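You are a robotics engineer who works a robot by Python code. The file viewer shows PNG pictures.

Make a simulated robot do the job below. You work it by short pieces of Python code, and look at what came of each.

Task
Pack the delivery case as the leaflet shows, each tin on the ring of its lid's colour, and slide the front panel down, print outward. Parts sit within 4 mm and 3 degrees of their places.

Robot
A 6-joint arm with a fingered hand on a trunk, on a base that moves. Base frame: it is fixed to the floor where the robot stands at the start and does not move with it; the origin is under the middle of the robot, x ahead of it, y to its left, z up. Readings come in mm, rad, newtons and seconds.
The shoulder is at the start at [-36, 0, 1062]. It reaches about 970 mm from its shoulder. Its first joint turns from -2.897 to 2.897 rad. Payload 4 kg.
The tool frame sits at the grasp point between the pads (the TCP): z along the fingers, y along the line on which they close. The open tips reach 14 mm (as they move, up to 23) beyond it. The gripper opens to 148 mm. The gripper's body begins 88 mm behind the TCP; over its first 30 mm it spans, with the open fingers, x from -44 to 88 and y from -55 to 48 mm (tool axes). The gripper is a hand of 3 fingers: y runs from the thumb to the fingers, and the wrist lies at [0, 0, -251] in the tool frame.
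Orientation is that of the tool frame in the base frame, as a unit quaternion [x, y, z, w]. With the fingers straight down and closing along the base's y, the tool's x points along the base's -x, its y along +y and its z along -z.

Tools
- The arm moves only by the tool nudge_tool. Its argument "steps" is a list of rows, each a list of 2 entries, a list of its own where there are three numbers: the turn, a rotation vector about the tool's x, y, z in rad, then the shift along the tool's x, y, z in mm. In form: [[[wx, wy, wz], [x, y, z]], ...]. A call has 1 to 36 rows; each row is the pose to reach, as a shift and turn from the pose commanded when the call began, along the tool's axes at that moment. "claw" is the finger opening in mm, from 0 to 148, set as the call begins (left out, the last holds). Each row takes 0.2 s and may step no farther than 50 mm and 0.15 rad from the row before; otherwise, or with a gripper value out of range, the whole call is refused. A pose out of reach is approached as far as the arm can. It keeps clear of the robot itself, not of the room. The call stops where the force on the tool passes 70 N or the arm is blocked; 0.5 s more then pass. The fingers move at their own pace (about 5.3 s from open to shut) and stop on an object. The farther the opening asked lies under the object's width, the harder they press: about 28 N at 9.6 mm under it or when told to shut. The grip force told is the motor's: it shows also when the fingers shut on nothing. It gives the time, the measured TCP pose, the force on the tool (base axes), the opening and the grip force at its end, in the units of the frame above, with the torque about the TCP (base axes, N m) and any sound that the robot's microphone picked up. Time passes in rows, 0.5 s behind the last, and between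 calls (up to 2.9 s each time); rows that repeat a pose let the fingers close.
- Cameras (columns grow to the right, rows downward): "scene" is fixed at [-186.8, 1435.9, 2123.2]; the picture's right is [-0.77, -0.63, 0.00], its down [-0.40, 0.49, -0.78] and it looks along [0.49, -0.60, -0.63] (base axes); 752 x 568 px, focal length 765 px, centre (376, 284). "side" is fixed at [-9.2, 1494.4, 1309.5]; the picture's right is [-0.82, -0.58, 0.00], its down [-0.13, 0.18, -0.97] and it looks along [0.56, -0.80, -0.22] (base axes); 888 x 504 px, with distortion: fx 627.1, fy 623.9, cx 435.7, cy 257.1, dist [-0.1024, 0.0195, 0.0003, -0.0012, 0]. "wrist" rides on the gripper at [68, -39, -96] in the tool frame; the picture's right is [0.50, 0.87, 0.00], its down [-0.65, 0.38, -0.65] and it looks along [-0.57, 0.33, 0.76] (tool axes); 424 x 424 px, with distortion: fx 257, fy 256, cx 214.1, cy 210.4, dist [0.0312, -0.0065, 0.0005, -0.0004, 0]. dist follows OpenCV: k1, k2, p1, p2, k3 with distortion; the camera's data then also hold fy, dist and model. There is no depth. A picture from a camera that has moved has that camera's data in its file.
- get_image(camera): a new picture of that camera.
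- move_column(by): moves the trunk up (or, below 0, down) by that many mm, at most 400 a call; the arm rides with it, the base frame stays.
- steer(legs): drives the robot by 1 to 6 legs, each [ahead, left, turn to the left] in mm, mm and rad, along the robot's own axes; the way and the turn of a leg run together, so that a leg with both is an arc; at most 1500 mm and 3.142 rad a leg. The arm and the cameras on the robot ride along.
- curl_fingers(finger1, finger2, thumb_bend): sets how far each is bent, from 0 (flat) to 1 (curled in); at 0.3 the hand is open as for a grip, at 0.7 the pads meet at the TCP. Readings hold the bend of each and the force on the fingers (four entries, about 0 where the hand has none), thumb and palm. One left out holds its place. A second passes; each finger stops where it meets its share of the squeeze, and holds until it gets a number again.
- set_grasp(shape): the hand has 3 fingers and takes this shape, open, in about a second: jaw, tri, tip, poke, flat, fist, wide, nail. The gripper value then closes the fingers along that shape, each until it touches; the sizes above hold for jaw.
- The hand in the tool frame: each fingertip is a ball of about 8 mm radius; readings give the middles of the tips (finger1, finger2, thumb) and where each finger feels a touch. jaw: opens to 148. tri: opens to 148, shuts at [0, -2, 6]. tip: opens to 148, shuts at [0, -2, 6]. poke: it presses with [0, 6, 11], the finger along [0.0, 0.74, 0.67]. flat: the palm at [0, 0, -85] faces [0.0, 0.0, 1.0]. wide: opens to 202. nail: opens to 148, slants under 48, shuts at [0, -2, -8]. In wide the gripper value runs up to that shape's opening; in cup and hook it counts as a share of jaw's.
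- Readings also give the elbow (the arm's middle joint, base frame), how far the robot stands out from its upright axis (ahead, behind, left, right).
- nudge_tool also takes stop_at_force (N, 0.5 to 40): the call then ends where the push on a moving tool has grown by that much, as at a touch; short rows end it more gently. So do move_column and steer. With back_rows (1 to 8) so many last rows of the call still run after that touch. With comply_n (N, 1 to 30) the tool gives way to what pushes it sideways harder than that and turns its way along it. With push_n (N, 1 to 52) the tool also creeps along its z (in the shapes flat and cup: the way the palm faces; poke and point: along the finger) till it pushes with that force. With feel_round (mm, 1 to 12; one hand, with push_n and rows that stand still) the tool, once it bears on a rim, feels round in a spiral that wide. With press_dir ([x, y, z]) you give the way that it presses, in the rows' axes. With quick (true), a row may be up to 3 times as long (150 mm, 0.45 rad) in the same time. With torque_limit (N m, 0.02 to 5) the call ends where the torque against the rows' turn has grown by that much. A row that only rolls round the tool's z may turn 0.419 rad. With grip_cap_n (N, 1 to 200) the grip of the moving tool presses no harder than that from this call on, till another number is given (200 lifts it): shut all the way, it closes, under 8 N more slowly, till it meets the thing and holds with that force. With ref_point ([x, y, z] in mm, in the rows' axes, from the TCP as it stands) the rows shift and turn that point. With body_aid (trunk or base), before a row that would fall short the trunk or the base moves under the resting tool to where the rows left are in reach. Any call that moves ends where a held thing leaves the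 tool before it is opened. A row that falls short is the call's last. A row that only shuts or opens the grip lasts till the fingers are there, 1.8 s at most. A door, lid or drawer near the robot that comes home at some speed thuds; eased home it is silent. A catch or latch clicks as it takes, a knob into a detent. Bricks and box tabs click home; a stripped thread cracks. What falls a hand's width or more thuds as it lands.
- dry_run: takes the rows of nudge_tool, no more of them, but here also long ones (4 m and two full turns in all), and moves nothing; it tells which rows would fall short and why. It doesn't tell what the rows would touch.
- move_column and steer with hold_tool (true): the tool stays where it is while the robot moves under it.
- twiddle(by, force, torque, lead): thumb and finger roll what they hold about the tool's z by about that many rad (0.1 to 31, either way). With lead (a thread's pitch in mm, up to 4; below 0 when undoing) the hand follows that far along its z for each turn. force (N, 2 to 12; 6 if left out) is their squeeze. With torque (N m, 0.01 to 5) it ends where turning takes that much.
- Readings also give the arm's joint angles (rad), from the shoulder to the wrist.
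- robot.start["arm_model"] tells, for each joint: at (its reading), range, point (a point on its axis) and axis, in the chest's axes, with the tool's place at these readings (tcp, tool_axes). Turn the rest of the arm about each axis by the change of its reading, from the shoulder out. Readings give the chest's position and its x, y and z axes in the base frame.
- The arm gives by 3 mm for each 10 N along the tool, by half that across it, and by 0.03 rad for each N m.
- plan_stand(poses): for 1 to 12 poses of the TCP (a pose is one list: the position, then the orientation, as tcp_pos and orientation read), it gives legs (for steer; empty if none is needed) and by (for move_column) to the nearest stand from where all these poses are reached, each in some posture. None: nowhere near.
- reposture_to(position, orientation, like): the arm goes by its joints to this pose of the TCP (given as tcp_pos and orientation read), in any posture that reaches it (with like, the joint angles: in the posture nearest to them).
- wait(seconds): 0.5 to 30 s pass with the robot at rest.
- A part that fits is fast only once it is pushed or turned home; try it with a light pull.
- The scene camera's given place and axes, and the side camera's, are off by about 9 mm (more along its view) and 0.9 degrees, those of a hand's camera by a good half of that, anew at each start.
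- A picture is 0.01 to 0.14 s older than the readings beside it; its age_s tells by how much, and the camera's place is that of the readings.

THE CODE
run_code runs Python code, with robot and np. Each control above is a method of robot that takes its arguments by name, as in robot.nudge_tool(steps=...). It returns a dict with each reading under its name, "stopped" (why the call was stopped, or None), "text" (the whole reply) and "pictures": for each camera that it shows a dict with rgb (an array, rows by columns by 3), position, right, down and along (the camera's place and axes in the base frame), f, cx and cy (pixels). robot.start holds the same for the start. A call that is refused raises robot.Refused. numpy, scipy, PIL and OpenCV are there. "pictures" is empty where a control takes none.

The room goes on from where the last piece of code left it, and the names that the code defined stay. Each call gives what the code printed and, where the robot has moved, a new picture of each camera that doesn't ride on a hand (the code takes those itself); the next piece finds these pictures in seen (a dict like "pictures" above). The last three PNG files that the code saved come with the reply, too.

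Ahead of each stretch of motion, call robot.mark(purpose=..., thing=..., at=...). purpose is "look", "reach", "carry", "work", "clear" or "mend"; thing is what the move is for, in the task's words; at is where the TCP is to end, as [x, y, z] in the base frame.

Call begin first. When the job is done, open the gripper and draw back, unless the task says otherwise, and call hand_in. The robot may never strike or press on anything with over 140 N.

Request:
begin()

```text
The code runs in /workdir/runs/start0.
t: 0.0
tcp_pos: [278.4, -318.7, 1293.3]
orientation: [0.001, 1.0, 0.0, 0.0]
wrist_force: [0.2, -0.2, 0.3]
wrist_torque: [0.0, -0.02, 0.03]
finger_gap: 147.9
finger_force: 0.1
shape: jaw
bend: [0.3, 0.3, 0.3]
finger forces: [0.1, 0.0, 0.0, 0.0, 0.0, 0.0]
fingertips: [[70.6, 41.2, 5.7], [-71.3, 40.3, 6.6], [-0.1, -81.9, 6.6]]
joint angles: [0.955, 0.119, 0.0, 1.079, 0.148, 1.84, -2.478]
elbow: [74.2, -65.4, 1413.9]
trunk travel left (down, up): [-214.0, 103.0]
robot x, y, heading: [-3.3, -1.6, -0.004]
stands out: [360.0, 306.0, 357.0, 409.0]
chest position: [-65.3, -0.6, 1067.1]
chest axes: [[0.9848, 0.0, -0.1735], [0.0, 1.0, 0.0], [0.1735, 0.0, 0.9848]]
at 0 s; pictures: scene, side
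```

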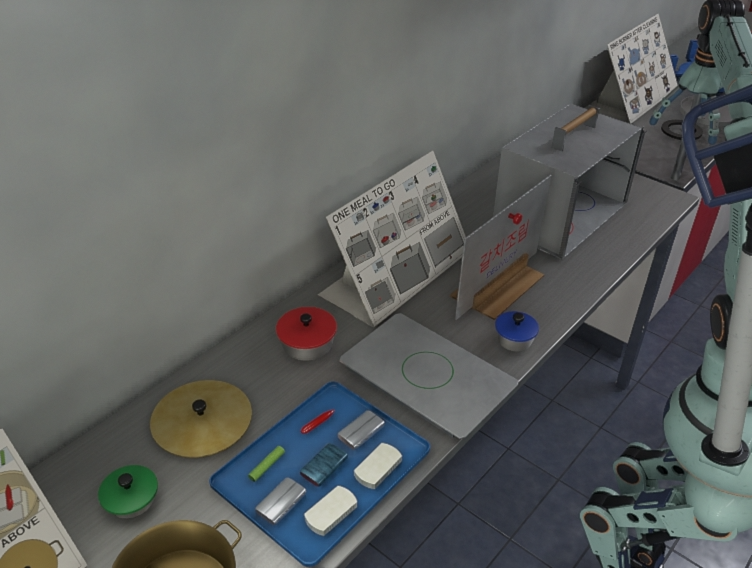

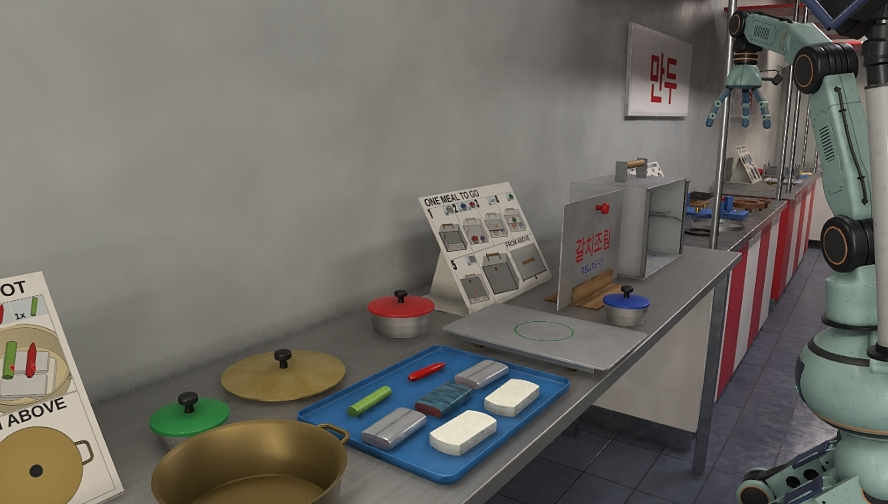

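```python
from PIL import Image
import cv2
print(robot.start.keys())
print(robot.start['arm_model'])
P=robot.start['pictures']
for k,v in P.items():
    print(k,{a:b for a,b in v.items() if a!='rgb'})
def crop(img,box,s,name):
    im=Image.fromarray(np.asarray(img).astype(np.uint8)).crop(box)
    im=im.resize((int(im.width*s),int(im.height*s)),Image.BICUBIC); im.save(name)
crop(P['scene']['rgb'],(310,140,490,330),6,'a.png')
crop(P['side']['rgb'],(410,170,570,320),7,'b.png')
w=robot.get_image(camera='wrist')
print(w.keys()); 
Image.fromarray(w['pictures']['wrist']['rgb']).resize((848,848)).save('c.png')
print({a:b for a,b in w['pictures']['wrist'].items() if a!='rgb'})
```

```text
dict_keys(['stopped', 'text', 't', 'tcp_pos', 'orientation', 'wrist_force', 'wrist_torque', 'finger_gap', 'finger_force', 'shape', 'bend', 'finger forces', 'fingertips', 'joint angles', 'elbow', 'trunk travel left (down, up)', 'robot x, y, heading', 'stands out', 'chest position', 'chest axes', 'pictures', 'arm_model'])
{'at': [0.95452, 0.11851, 0.0, 1.07844, 0.14783, 1.83993, -2.47854], 'range': [[-2.86234, 2.86234], [-1.46608, 2.05949], [0.0, 0.0], [0.03491, 2.56563], [-2.86234, 2.86234], [-2.00713, 2.00713], [-3.00197, 3.00197]], 'point': [[30.0, 0.0, -167.5], [30.0, 0.0, 0.0], [37.7, -10.8, 111.5], [77.4, -66.9, 367.3], [128.9, -139.6, 443.0], [255.4, -318.2, 528.9], [267.6, -318.2, 459.9]], 'axis': [[0.0, 0.0, -1.0], [0.816, 0.578, 0.0], [0.0, 0.0, 0.0], [0.816, 0.578, 0.0], [0.5381, -0.7597, 0.3651], [0.776, 0.6156, 0.1372], [0.1741, 0.0, -0.9847]], 'slides': [False, False, False, False, False, False, False], 'tcp': [299.0, -318.2, 282.0], 'tool_axes': [[-0.9847, -0.0001, -0.1741], [-0.0001, 1.0, 0.0], [0.1741, 0.0, -0.9847]]}
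scene {'position': array([-186.8, 1435.9, 2123.2]), 'right': array([-0.7741, -0.6331,  0.    ]), 'down': array([-0.3978,  0.4865, -0.7779]), 'along': array([ 0.4924, -0.6021, -0.6284]), 'f': 765.2, 'cx': 376.0, 'cy': 284.0, 'age_s': 0.089}
wrist {'position': array([ 209.8, -357.2, 1388.3]), 'right': array([-4.987e-01,  8.668e-01,  7.000e-04]), 'down': array([0.6558, 0.3768, 0.6542]), 'along': array([ 0.5668,  0.3268, -0.7563]), 'f': 257.0, 'cx': 214.1, 'cy': 210.4, 'fy': 256.0, 'dist': array([ 0.0312, -0.0065,  0.0005, -0.0004,  0.    ]), 'model': 'radial', 'age_s': 0.017}
side {'position': array([  -9.2, 1494.4, 1309.5]), 'right': array([-0.8179, -0.5754,  0.    ]), 'down': array([-0.1289,  0.1832, -0.9746]), 'along': array([ 0.5608, -0.7971, -0.224 ]), 'f': 627.1, 'cx': 435.7, 'cy': 257.1, 'fy': 623.9, 'dist': array([-0.1024,  0.0195,  0.0003, -0.0012,  0.    ]), 'model': 'radial', 'age_s': 0.125}
dict_keys(['stopped', 'text', 'taken', 'pictures'])
{'position': array([ 209.8, -357.2, 1388.3]), 'right': array([-4.987e-01,  8.668e-01,  7.000e-04]), 'down': array([0.6558, 0.3768, 0.6542]), 'along': array([ 0.5668,  0.3268, -0.7563]), 'f': 257.0, 'cx': 214.1, 'cy': 210.4, 'fy': 256.0, 'dist': array([ 0.0312, -0.0065,  0.0005, -0.0004,  0.    ]), 'model': 'radial', 'age_s': 0.017}
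at 0 s; pictures: a.png, b.png, c.png
```

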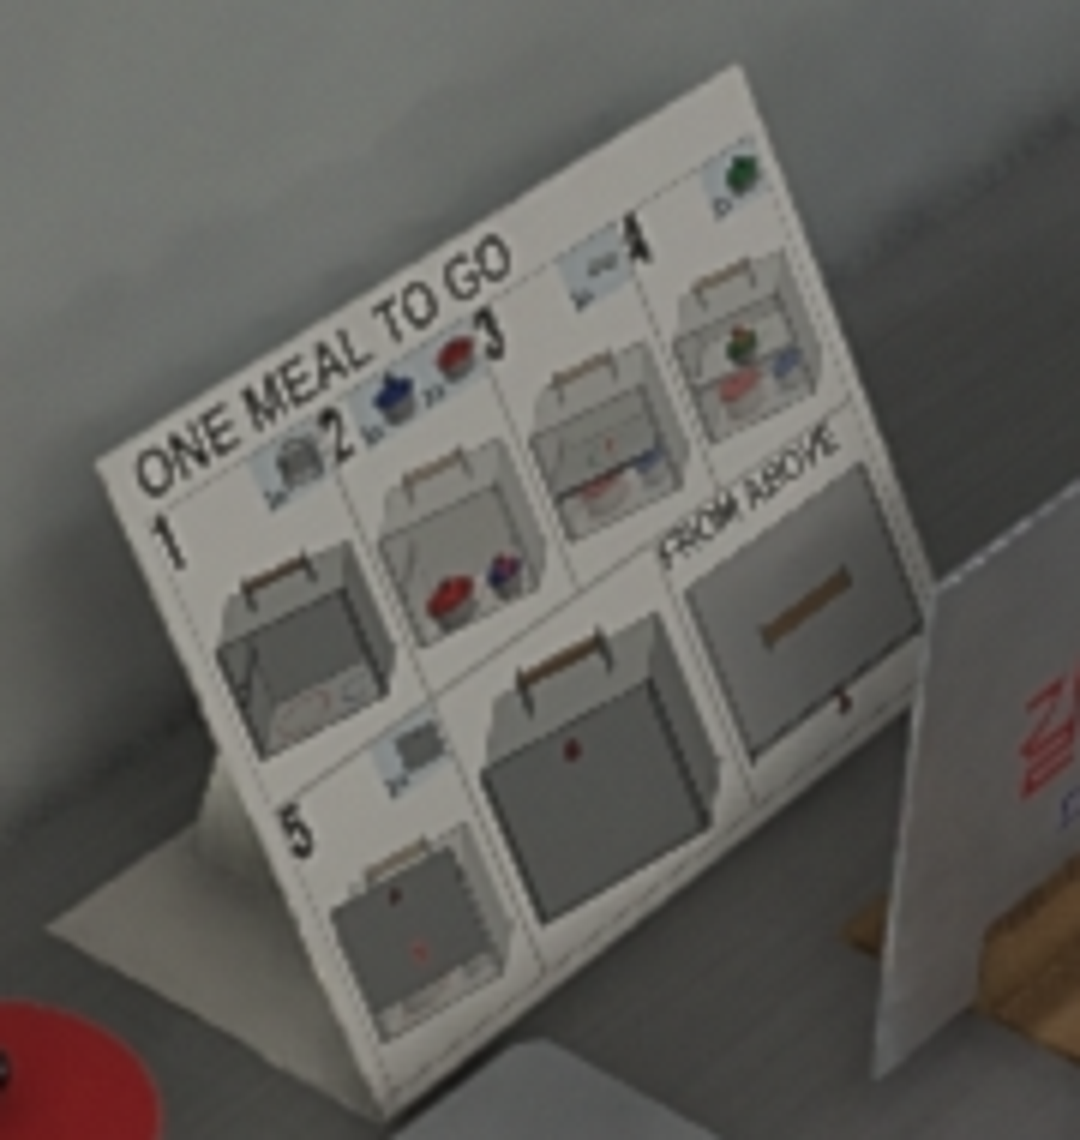

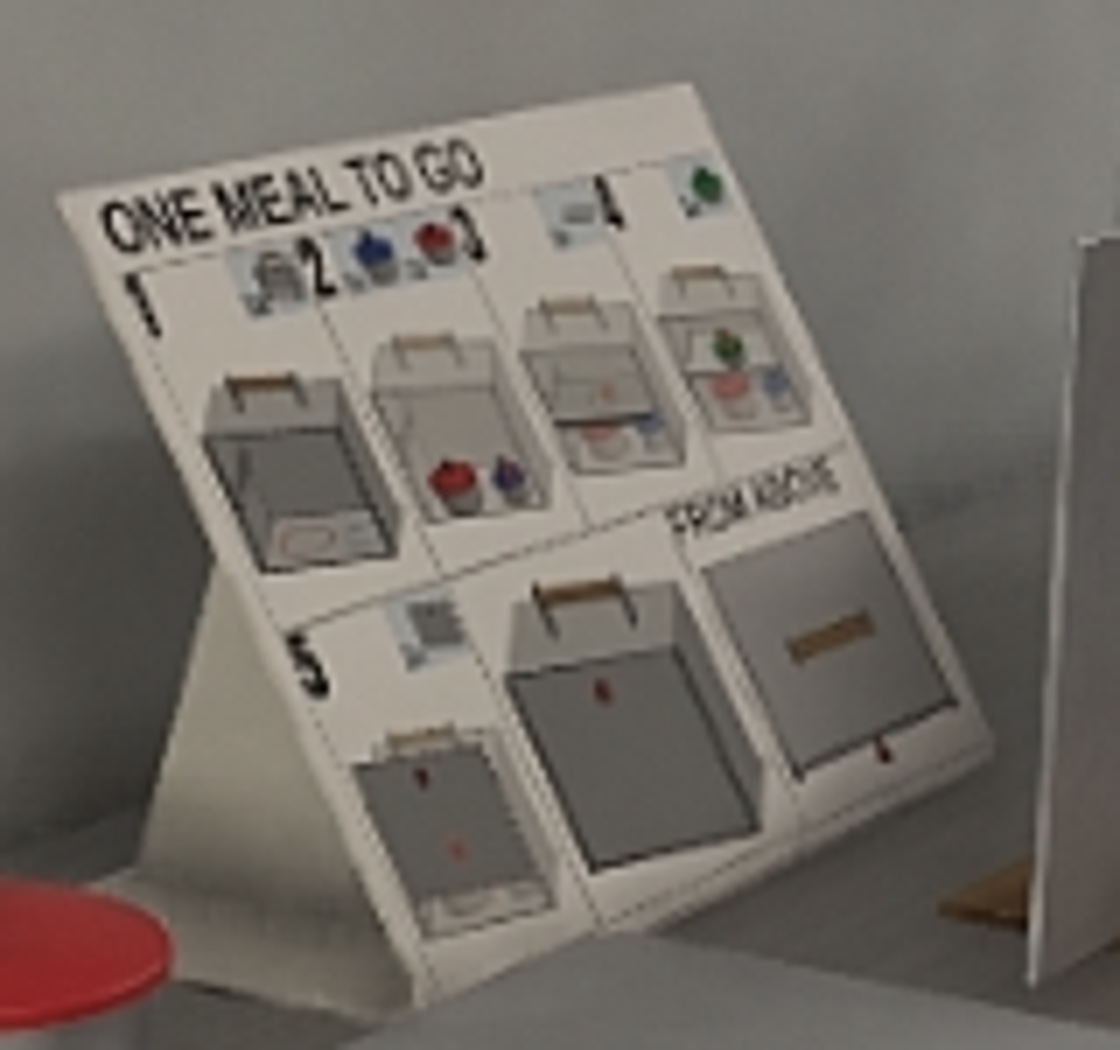

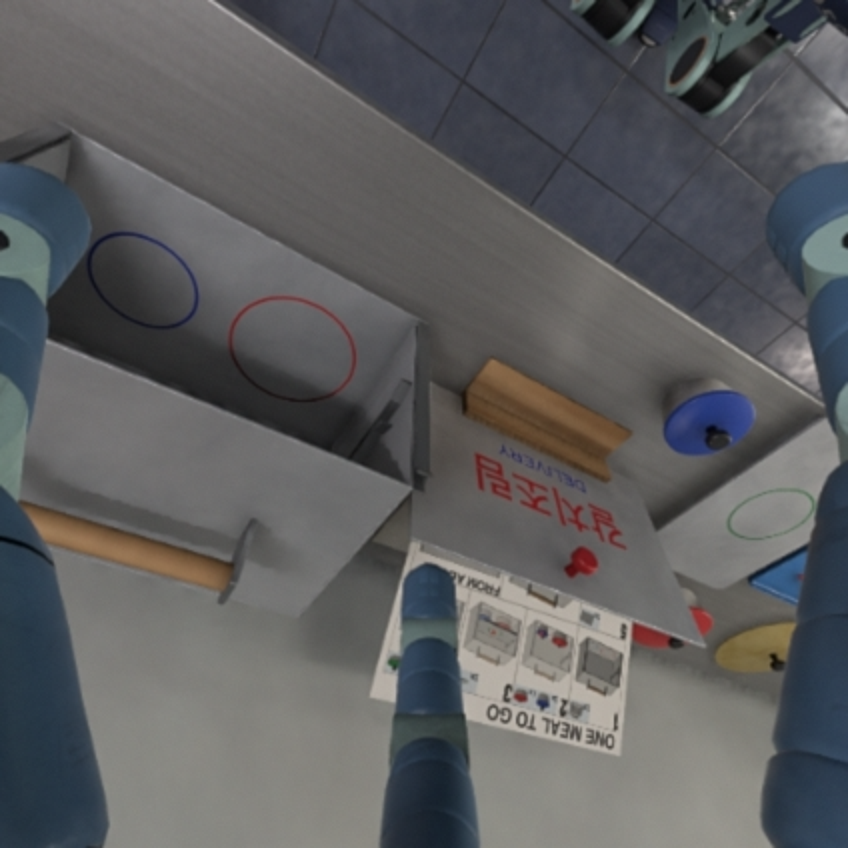

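```python
S0=P['scene'];D0=P['side'];W0=w['pictures']['wrist']
def gcrop(img,box,s,name,gain=1.0,step=10,pts=None):
    a=np.clip(np.asarray(img).astype(float)*gain,0,255).astype(np.uint8)
    x0,y0,x1,y1=box
    im=Image.fromarray(a).crop(box)
    im=np.array(im.resize((int(im.width*s),int(im.height*s)),Image.BICUBIC))
    im=np.ascontiguousarray(im)
    # pixel centre coordinates
    for x in range((x0//step+1)*step,x1,step):
        X=int((x-x0+0.5)*s); cv2.line(im,(X,0),(X,8),(255,255,0),1)
        if x%(2*step)==0: cv2.putText(im,str(x),(X-12,20),cv2.FONT_HERSHEY_SIMPLEX,0.4,(255,255,0),1)
    for y in range((y0//step+1)*step,y1,step):
        Y=int((y-y0+0.5)*s); cv2.line(im,(0,Y),(8,Y),(255,255,0),1)
        if y%(2*step)==0: cv2.putText(im,str(y),(10,Y+4),cv2.FONT_HERSHEY_SIMPLEX,0.4,(255,255,0),1)
    if pts is not None:
        for p in pts:
            cv2.circle(im,(int((p[0]-x0+0.5)*s),int((p[1]-y0+0.5)*s)),2,(0,255,0),-1)
    Image.fromarray(im).save(name)
gcrop(S0['rgb'],(440,90,680,330),5,'a.png',1.5)
gcrop(D0['rgb'],(540,140,760,340),5,'b.png',1.5)
gcrop(W0['rgb'],(0,40,240,320),4,'c.png',1.5)
```

```text
at 0 s; pictures: a.png, b.png, c.png
```

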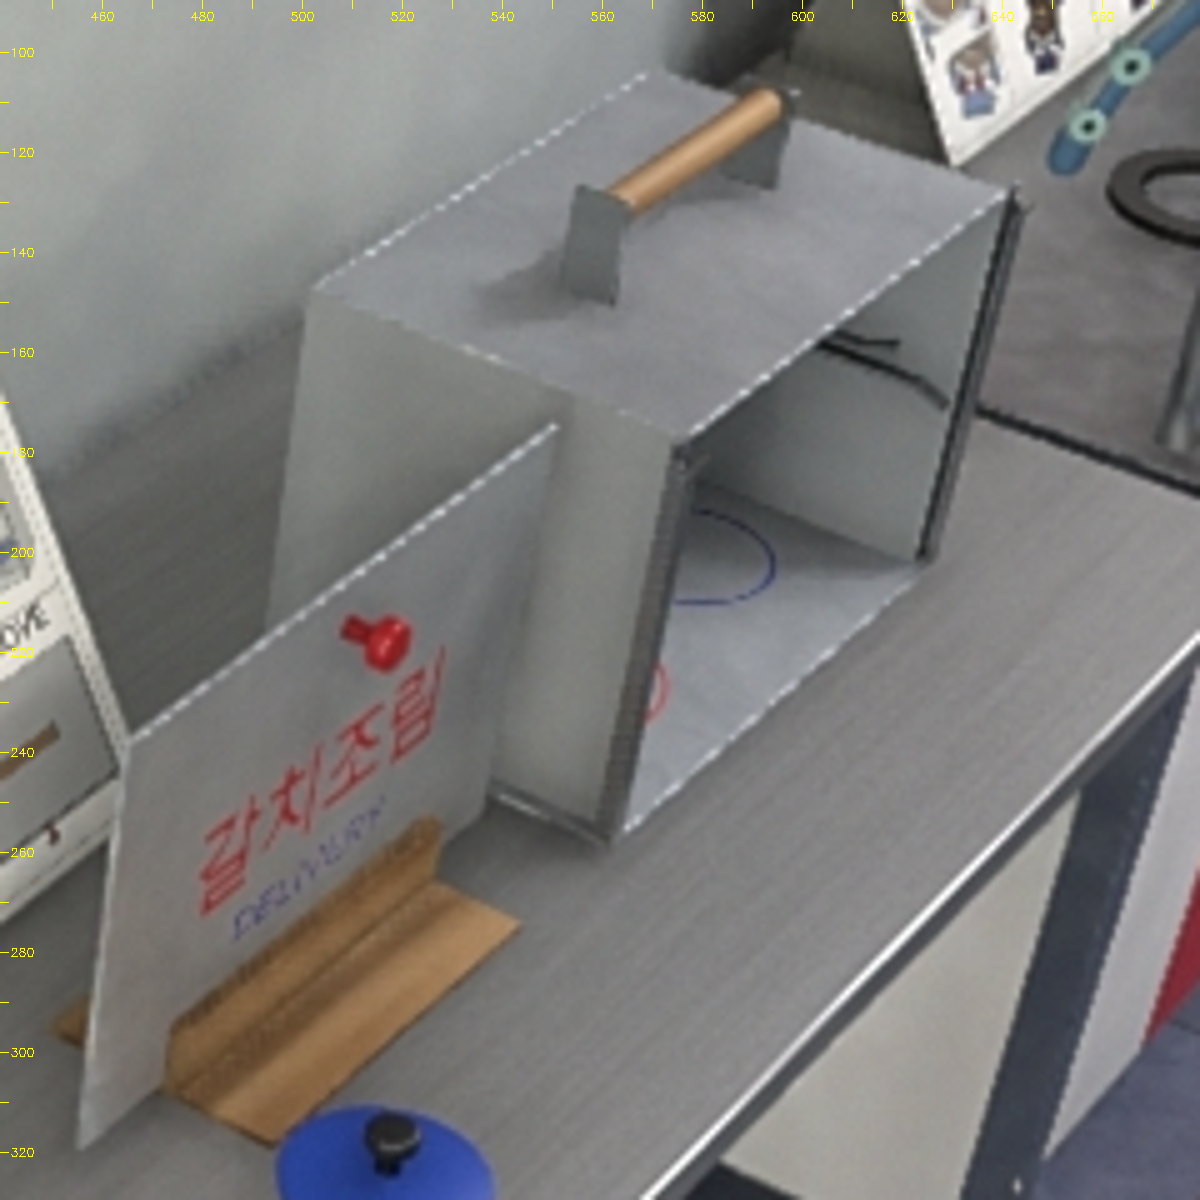

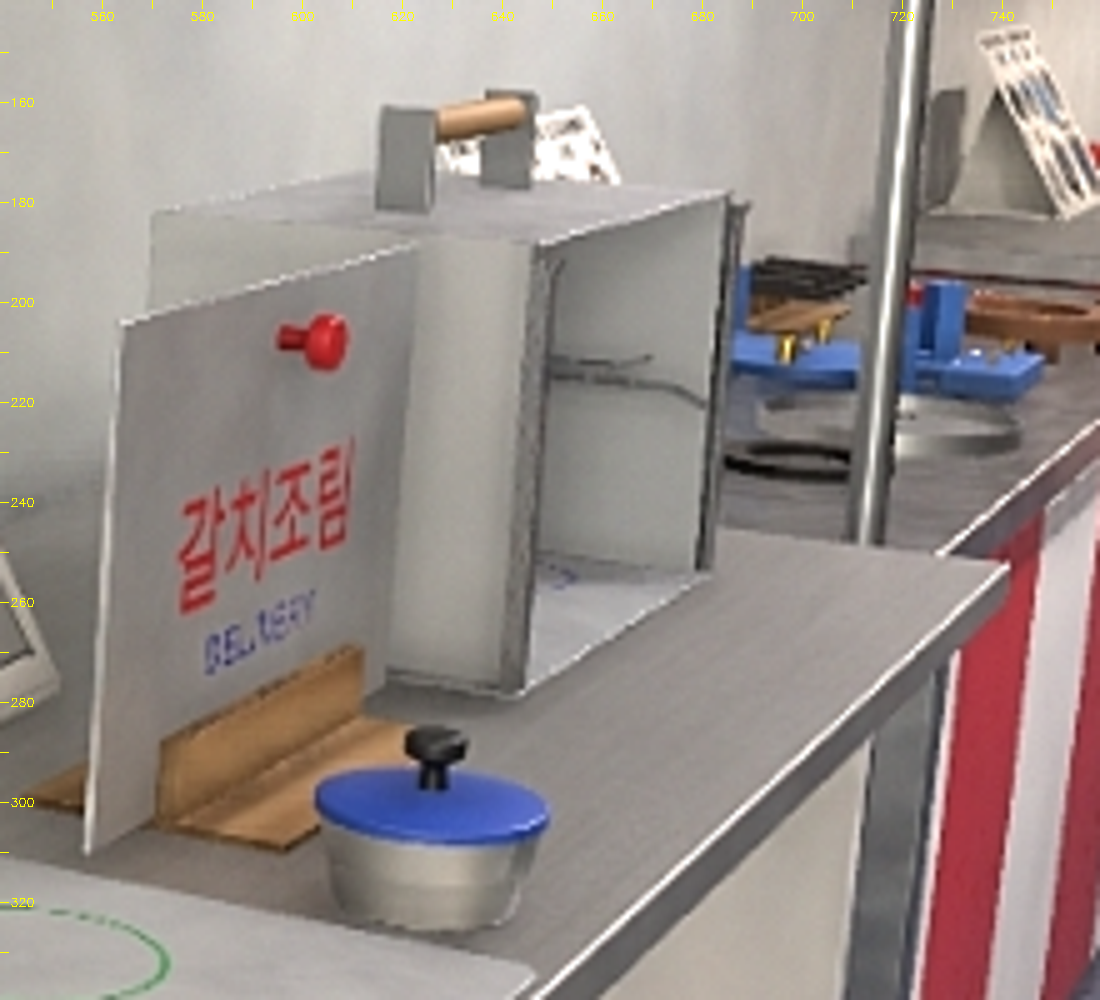

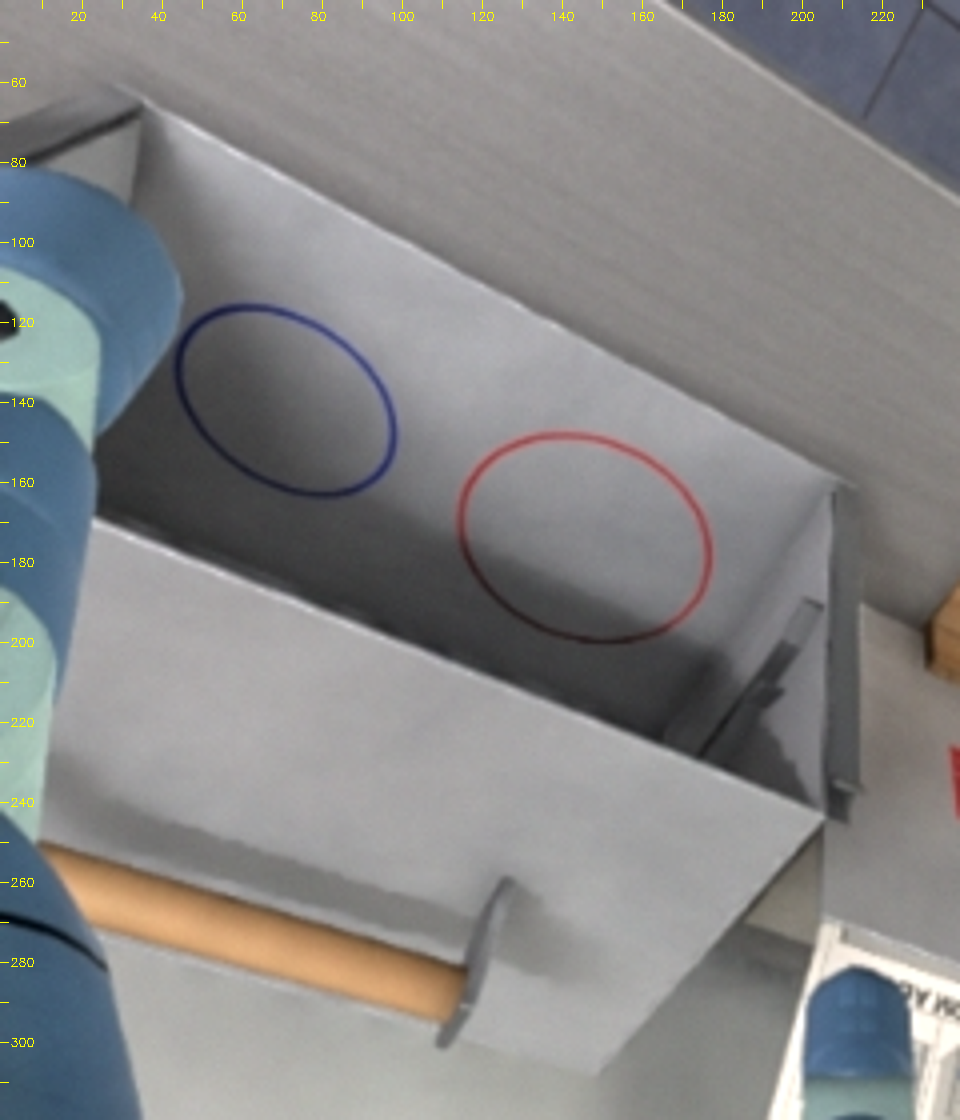

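```python
gcrop(S0['rgb'],(260,280,560,460),4,'a.png',1.5)
gcrop(D0['rgb'],(350,260,670,400),4,'b.png',1.5)
gcrop(W0['rgb'],(200,160,424,390),5,'c.png',1.5)
```

```text
at 0 s; pictures: a.png, b.png, c.png
```

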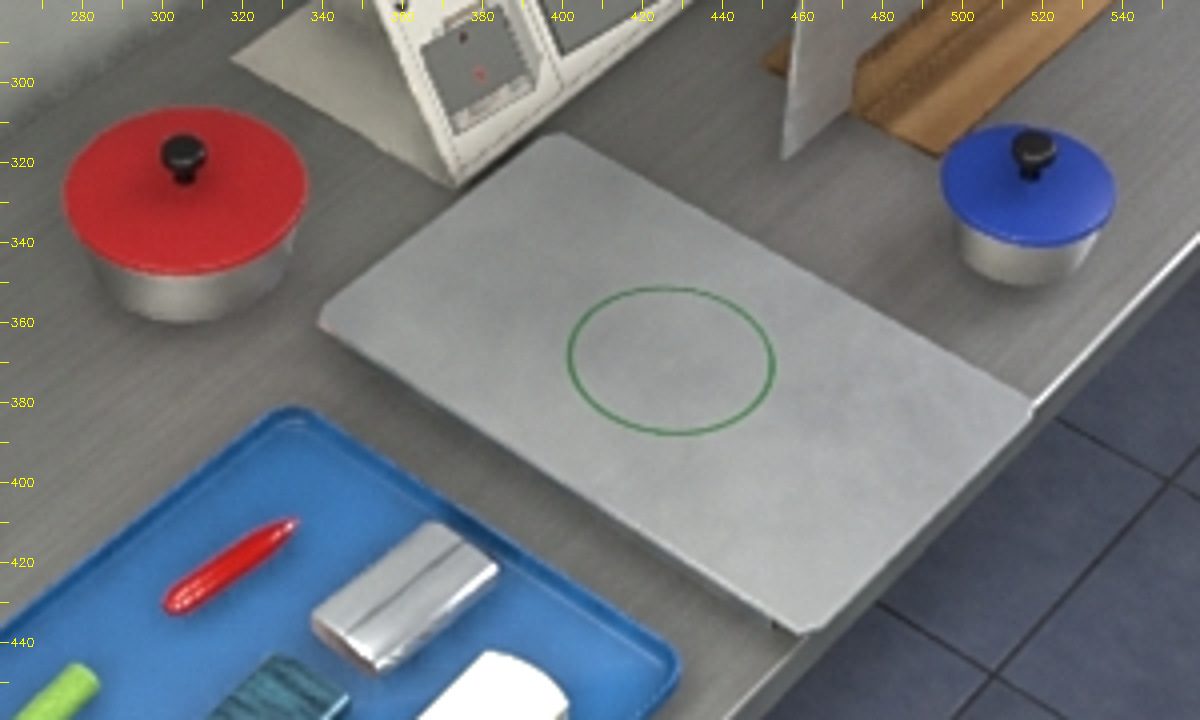

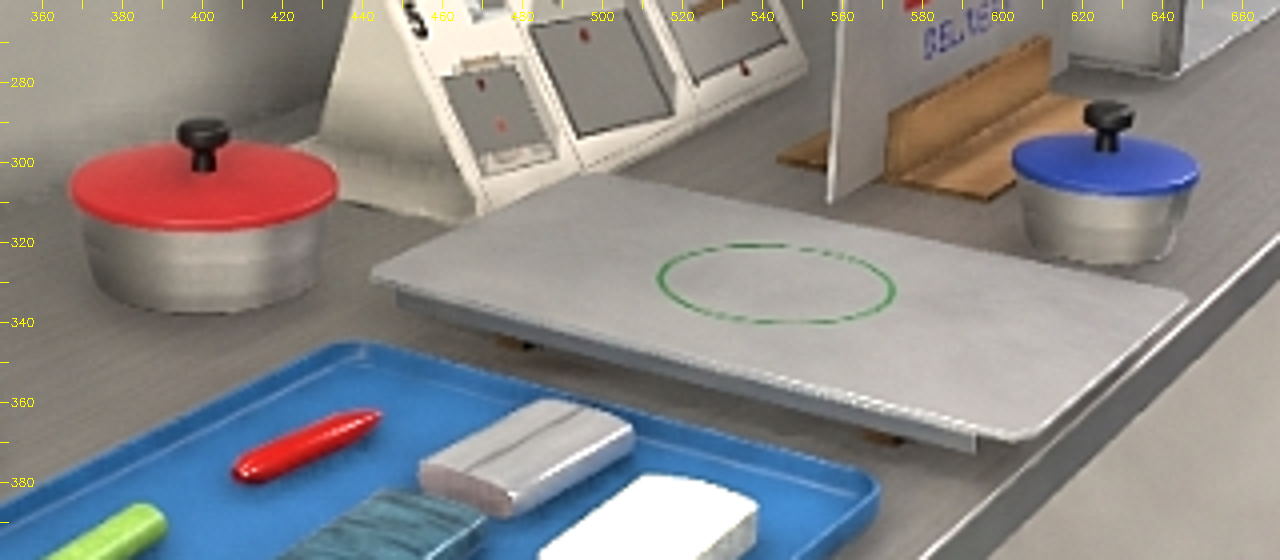

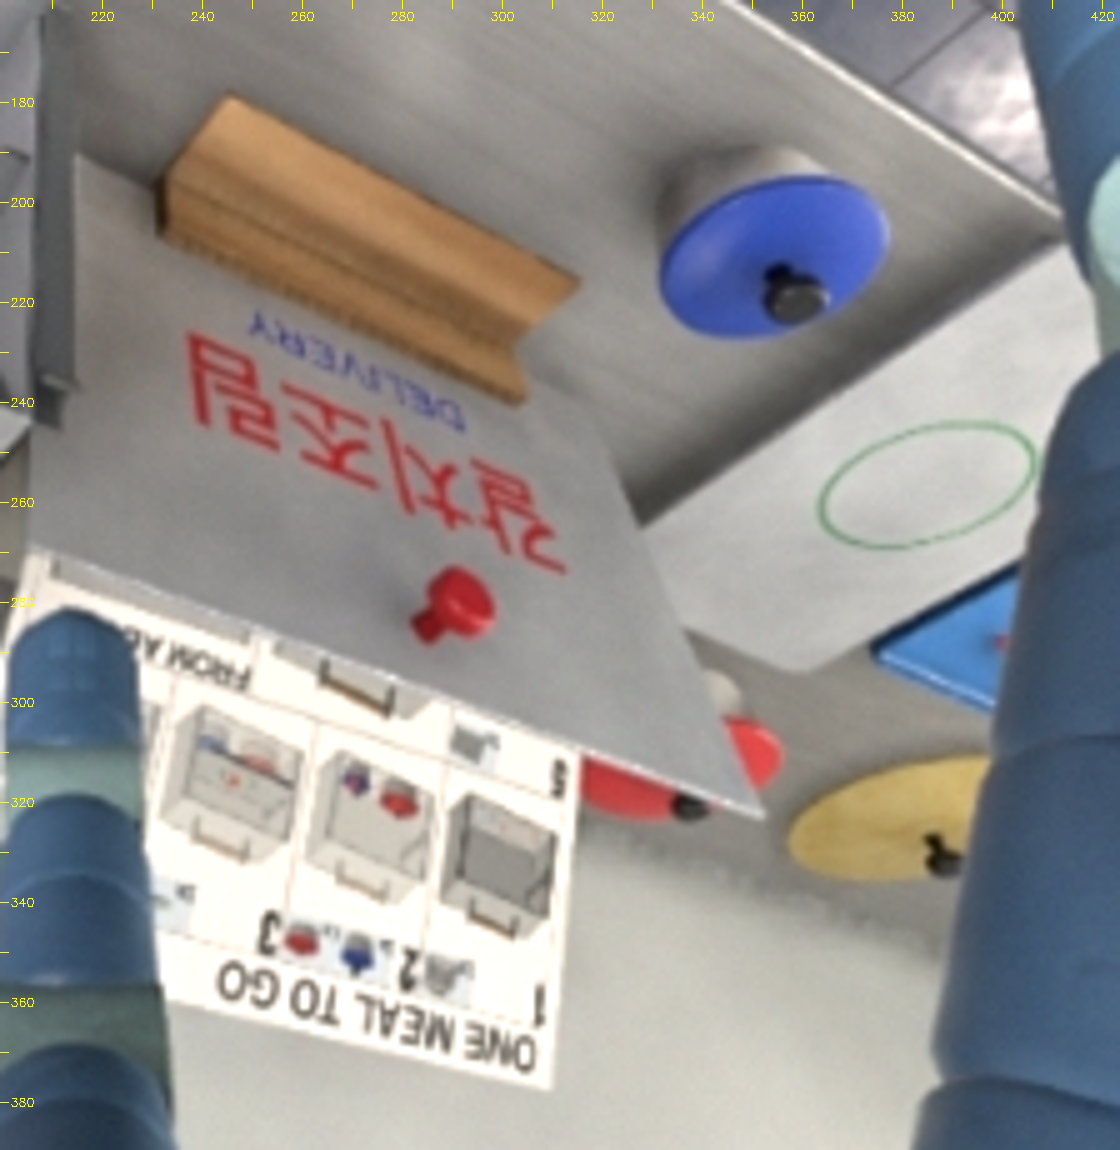

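```python
gcrop(S0['rgb'],(60,360,300,568),4,'a.png',1.5)
gcrop(D0['rgb'],(120,330,380,504),4,'b.png',1.5)
gcrop(D0['rgb'],(680,0,888,200),5,'c.png',1.5)
```

```text
at 0 s; pictures: a.png, b.png, c.png
```

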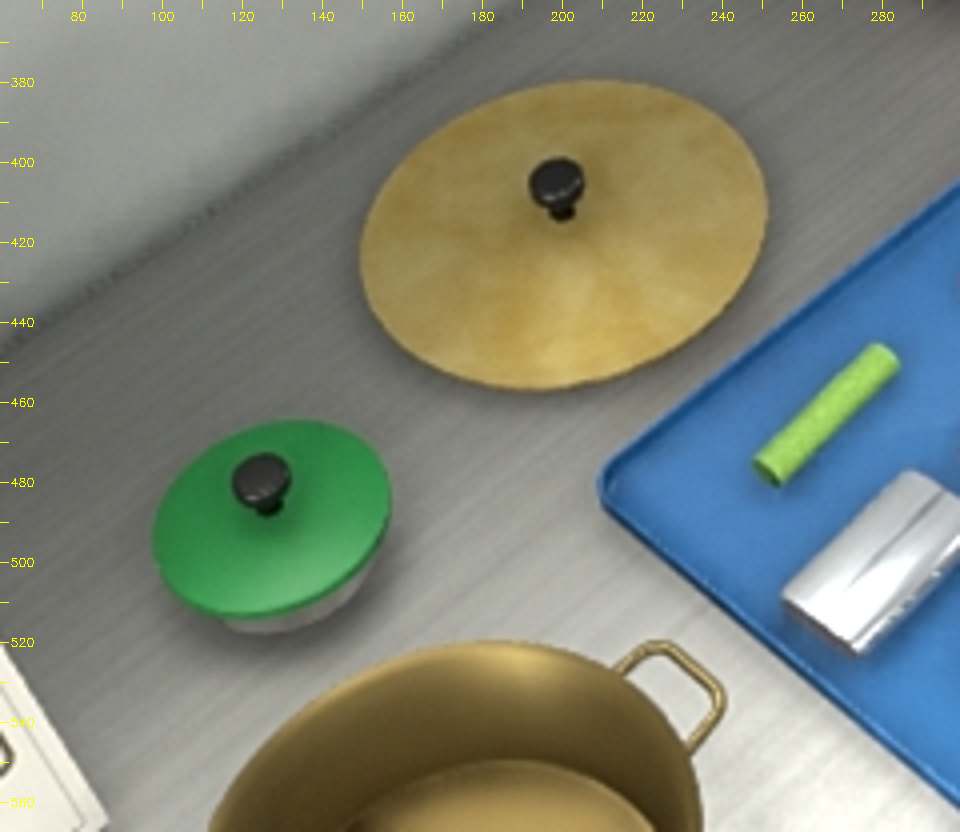

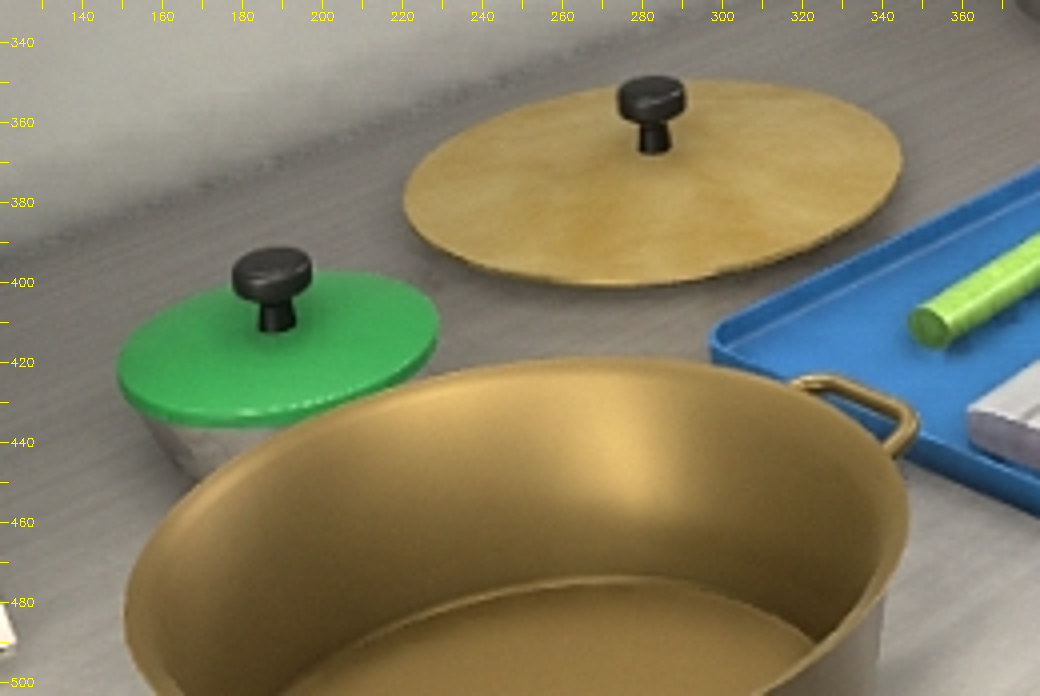

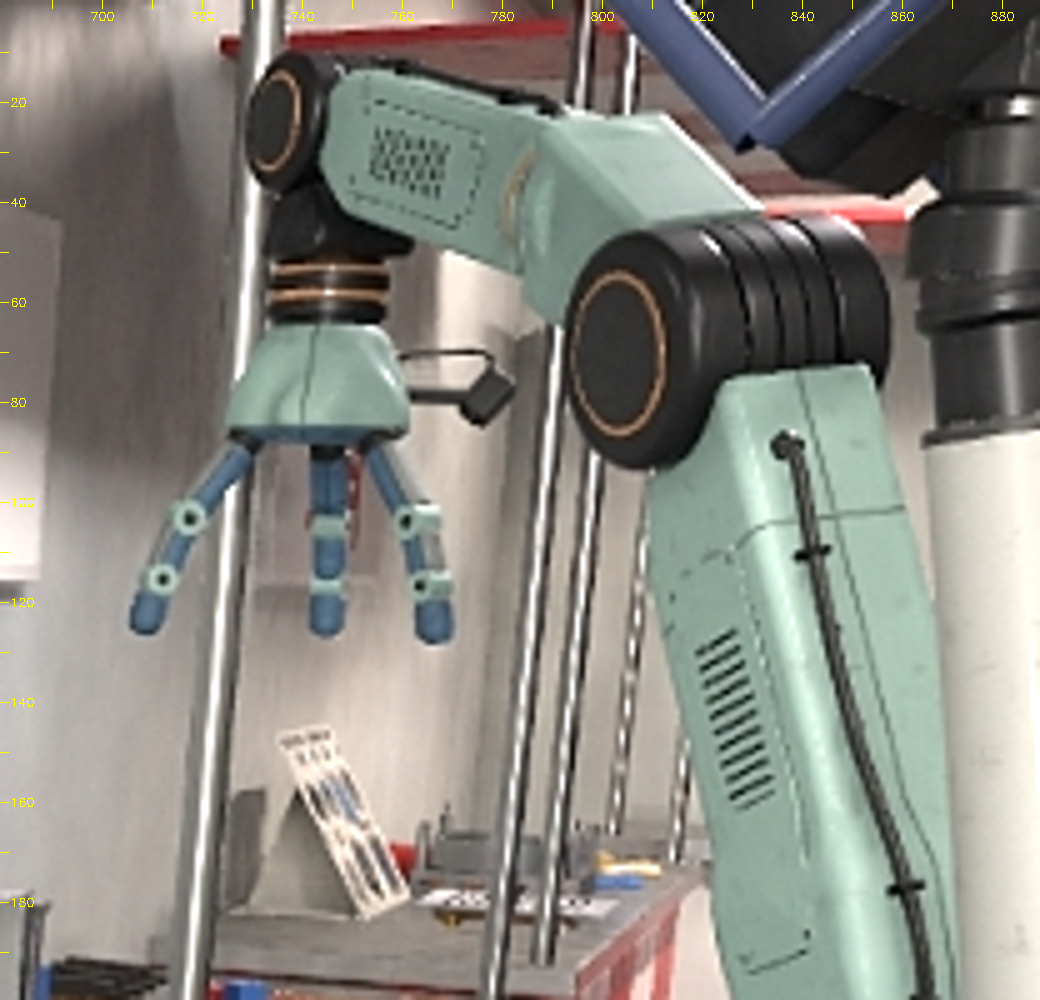

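```python
from scipy.spatial.transform import Rotation as Rot
from scipy.optimize import least_squares
np.set_printoptions(suppress=True,precision=2,linewidth=160)
def orth(M):
    u,_,vt=np.linalg.svd(M); return u@vt
class Cam:
    def __init__(s,d):
        s.p=np.array(d['position'],float); s.R=orth(np.array([d['right'],d['down'],d['along']],float).T)
        s.K=np.array([[d['f'],0,d['cx']],[0,d.get('fy',d['f']),d['cy']],[0,0,1.]]); s.d=np.array(d.get('dist',np.zeros(5)),float); s.rgb=d['rgb']
    def adj(s,x):
        import copy; c=copy.copy(s); c.p=s.p+s.R@np.array(x[:3]); c.R=s.R@Rot.from_rotvec(x[3:6]).as_matrix(); return c
    def proj(s,X):
        X=np.array(X,float); one=X.ndim==1; Y=(np.atleast_2d(X)-s.p)@s.R
        x=Y[:,0]/Y[:,2]; y=Y[:,1]/Y[:,2]; r2=x*x+y*y; k1,k2,p1,p2,k3=s.d
        g=1+k1*r2+k2*r2**2+k3*r2**3
        xd=x*g+2*p1*x*y+p2*(r2+2*x*x); yd=y*g+p1*(r2+2*y*y)+2*p2*x*y
        o=np.c_[s.K[0,0]*xd+s.K[0,2],s.K[1,1]*yd+s.K[1,2]]
        return o[0] if one else o
    def ray(s,uv):
        uv=np.array(uv,float); one=uv.ndim==1
        n=cv2.undistortPointsIter(np.atleast_2d(uv).reshape(-1,1,2),s.K,s.d,None,None,(3,50,1e-9)).reshape(-1,2)
        r=np.c_[n,np.ones(len(n))]@s.R.T; r/=np.linalg.norm(r,axis=1)[:,None]
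        return r[0] if one else r
    def onz(s,uv,z):
        r=s.ray(uv); return s.p+r*((z-s.p[2])/r[...,2])[...,None]
    def onplane(s,uv,p0,n):
        r=s.ray(uv); return s.p+r*(((np.array(p0)-s.p)@n)/(r@n))[...,None]
def tri(obs):
    A=np.zeros((3,3));b=np.zeros(3)
    for c,uv in obs:
        r=c.ray(uv); M=np.eye(3)-np.outer(r,r); A+=M;b+=M@c.p
    X=np.linalg.solve(A,b)
    X=least_squares(lambda X:np.concatenate([c.proj(X)-uv for c,uv in obs]),X).x
    return X,np.array([np.linalg.norm(c.proj(X)-uv) for c,uv in obs])
cS,cD,cW=Cam(S0),Cam(D0),Cam(W0)
def px(box,s,X,Y): return (box[0]+X/s-0.5,box[1]+Y/s-0.5)
sa=lambda X,Y:px((440,90),5,X,Y); da=lambda X,Y:px((540,140),5,X,Y); wa=lambda X,Y:px((0,40),4,X,Y)
sb=lambda X,Y:px((260,280),4,X,Y); db=lambda X,Y:px((350,260),4,X,Y); wb=lambda X,Y:px((200,160),5,X,Y)
sc=lambda X,Y:px((60,360),4,X,Y); dc=lambda X,Y:px((120,330),4,X,Y); dd=lambda X,Y:px((680,0),5,X,Y)
OBS={
'case_top_FL':dict(S=sa(678,441),D=da(535,245),W=wa(824,818)),
'case_top_BL':dict(S=sa(312,288),D=da(152,213),W=wa(598,1074)),
'case_top_FR':dict(S=sa(1008,190),D=da(727,192)),
'case_floor_FR':dict(S=sa(921,566),D=da(697,574),W=wa(143,106)),
'panel_TL':dict(S=sa(131,742),D=da(123,323),W=wb(764,819)),
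'panel_TR':dict(S=sa(556,425),D=da(416,244),W=wb(28,543)),
'panel_BL':dict(S=sa(82,1148),D=da(88,856)),
'panel_knob':dict(S=sa(388,644),D=da(326,342),W=wb(461,601)),
'stand_FR':dict(S=sa(521,925),W=wb(229,94)),
'stand_FL':dict(S=sa(270,1143),D=da(288,846),W=wb(582,281)),
'blue_knob':dict(S=sb(1034,147),D=db(1108,110),W=wb(798,298)),
'red_knob':dict(S=sb(183,151),D=db(203,127),W=wb(690,808)),
'green_knob':dict(S=sc(261,474),D=dc(271,265)),
'gold_knob':dict(S=sc(557,178),D=dc(651,90),W=wb(945,860)),
'ring_g':dict(S=sb(671,360),D=db(776,283),W=wb(928,486)),
'leaf_TL':dict(S=px((310,140),6,97,462),D=px((410,170),7,57,195),W=wb(552,1088)),
'leaf_TR':dict(S=px((310,140),6,738,65),D=px((410,170),7,692,84),W=(370/2-.5,697/2-.5)),
'leaf_BL':dict(S=px((310,140),6,385,1118),D=px((410,170),7,420,1008)),
'shelf_a':dict(S=sb(315,320),D=db(366,275),W=wb(800,675)),
'shelf_b':dict(S=sb(555,128),D=db(595,170)),
'shelf_c':dict(S=sb(1040,405),D=db(1192,296)),
'shelf_d':dict(S=sb(805,638),D=db(1022,440)),
}
C={'S':cS,'D':cD,'W':cW}
for k,o in OBS.items():
    X,e=tri([(C[c],np.array(u)) for c,u in o.items()]); print(k,X,e)
```

```text
case_top_FL [ 491.94 -209.48 1106.3 ] [3.27 3.61 0.93]
case_top_BL [ 720.53 -218.95 1111.05] [2.72 2.19 0.9 ]
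case_top_FR [ 464.04 -528.2  1122.05] [0.35 0.39]
case_floor_FR [ 473.38 -583.27  852.17] [4.08 3.7  1.69]
panel_TL [ 553.85  202.57 1111.35] [1.76 1.92 0.72]
panel_TR [ 547.83 -179.7  1107.27] [2.6  2.84 0.79]
panel_BL [552.93 215.26 868.56] [1.33 1.23]
panel_knob [ 527.37   12.85 1079.04] [2.4  2.79 0.95]
stand_FR [ 487.82 -106.82  843.91] [0.98 0.92]
stand_FL [488.86 133.11 856.86] [3.38 2.97 1.94]
blue_knob [409.5  165.85 929.29] [3.08 3.04 2.69]
red_knob [788.53 496.9  939.51] [2.25 2.03 1.09]
green_knob [ 750.6  1036.94  919.02] [3.08 2.33]
gold_knob [799.34 815.8  903.25] [2.72 1.94 1.86]
ring_g [495.31 409.46 885.4 ] [2.64 2.2  1.89]
leaf_TL [ 849.48  350.6  1120.26] [1.46 1.45 0.57]
leaf_TR [ 847.22  -73.49 1118.72] [2.75 2.04 1.31]
leaf_BL [690.93 370.4  877.14] [0.33 0.3 ]
shelf_a [673.79 512.08 884.83] [2.51 2.22 0.88]
shelf_b [660.32 305.29 894.02] [2.43 2.24]
shelf_c [312.92 319.58 892.68] [1.37 1.2 ]
shelf_d [319.77 537.11 892.37] [1.99 1.62]
at 0 s; pictures: none, as the robot has not moved
```

```python
st=robot.start
def pose(r): return np.array(r['tcp_pos'],float),Rot.from_quat(r['orientation']).as_matrix()
p0,R0=pose(st)
tips=p0+np.array(st['fingertips'])@R0.T
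print(tips,cS.proj(tips),cD.proj(tips))
gcrop(S0['rgb'],(630,20,752,170),7,'a.png',1.5,pts=cS.proj(tips))
gcrop(D0['rgb'],(690,60,800,140),8,'b.png',1.5,pts=cD.proj(tips))
gcrop(W0['rgb'],(0,0,424,424),2.5,'c.png',1.5,step=20,pts=cW.proj(tips))
print(cW.proj(tips))
```

```text
[[ 207.88 -277.36 1287.6 ]
 [ 349.78 -278.54 1286.7 ]
 [ 278.34 -400.6  1286.7 ]] [[716.45 135.21]
 [657.35 117.37]
 [706.08 108.07]] [[766.69 127.51]
 [709.69 126.17]
 [745.41 126.63]]
[[394.9  115.23]
 [211.67 288.01]
 [ 28.88 113.28]]
at 0 s; pictures: a.png, b.png, c.png
```

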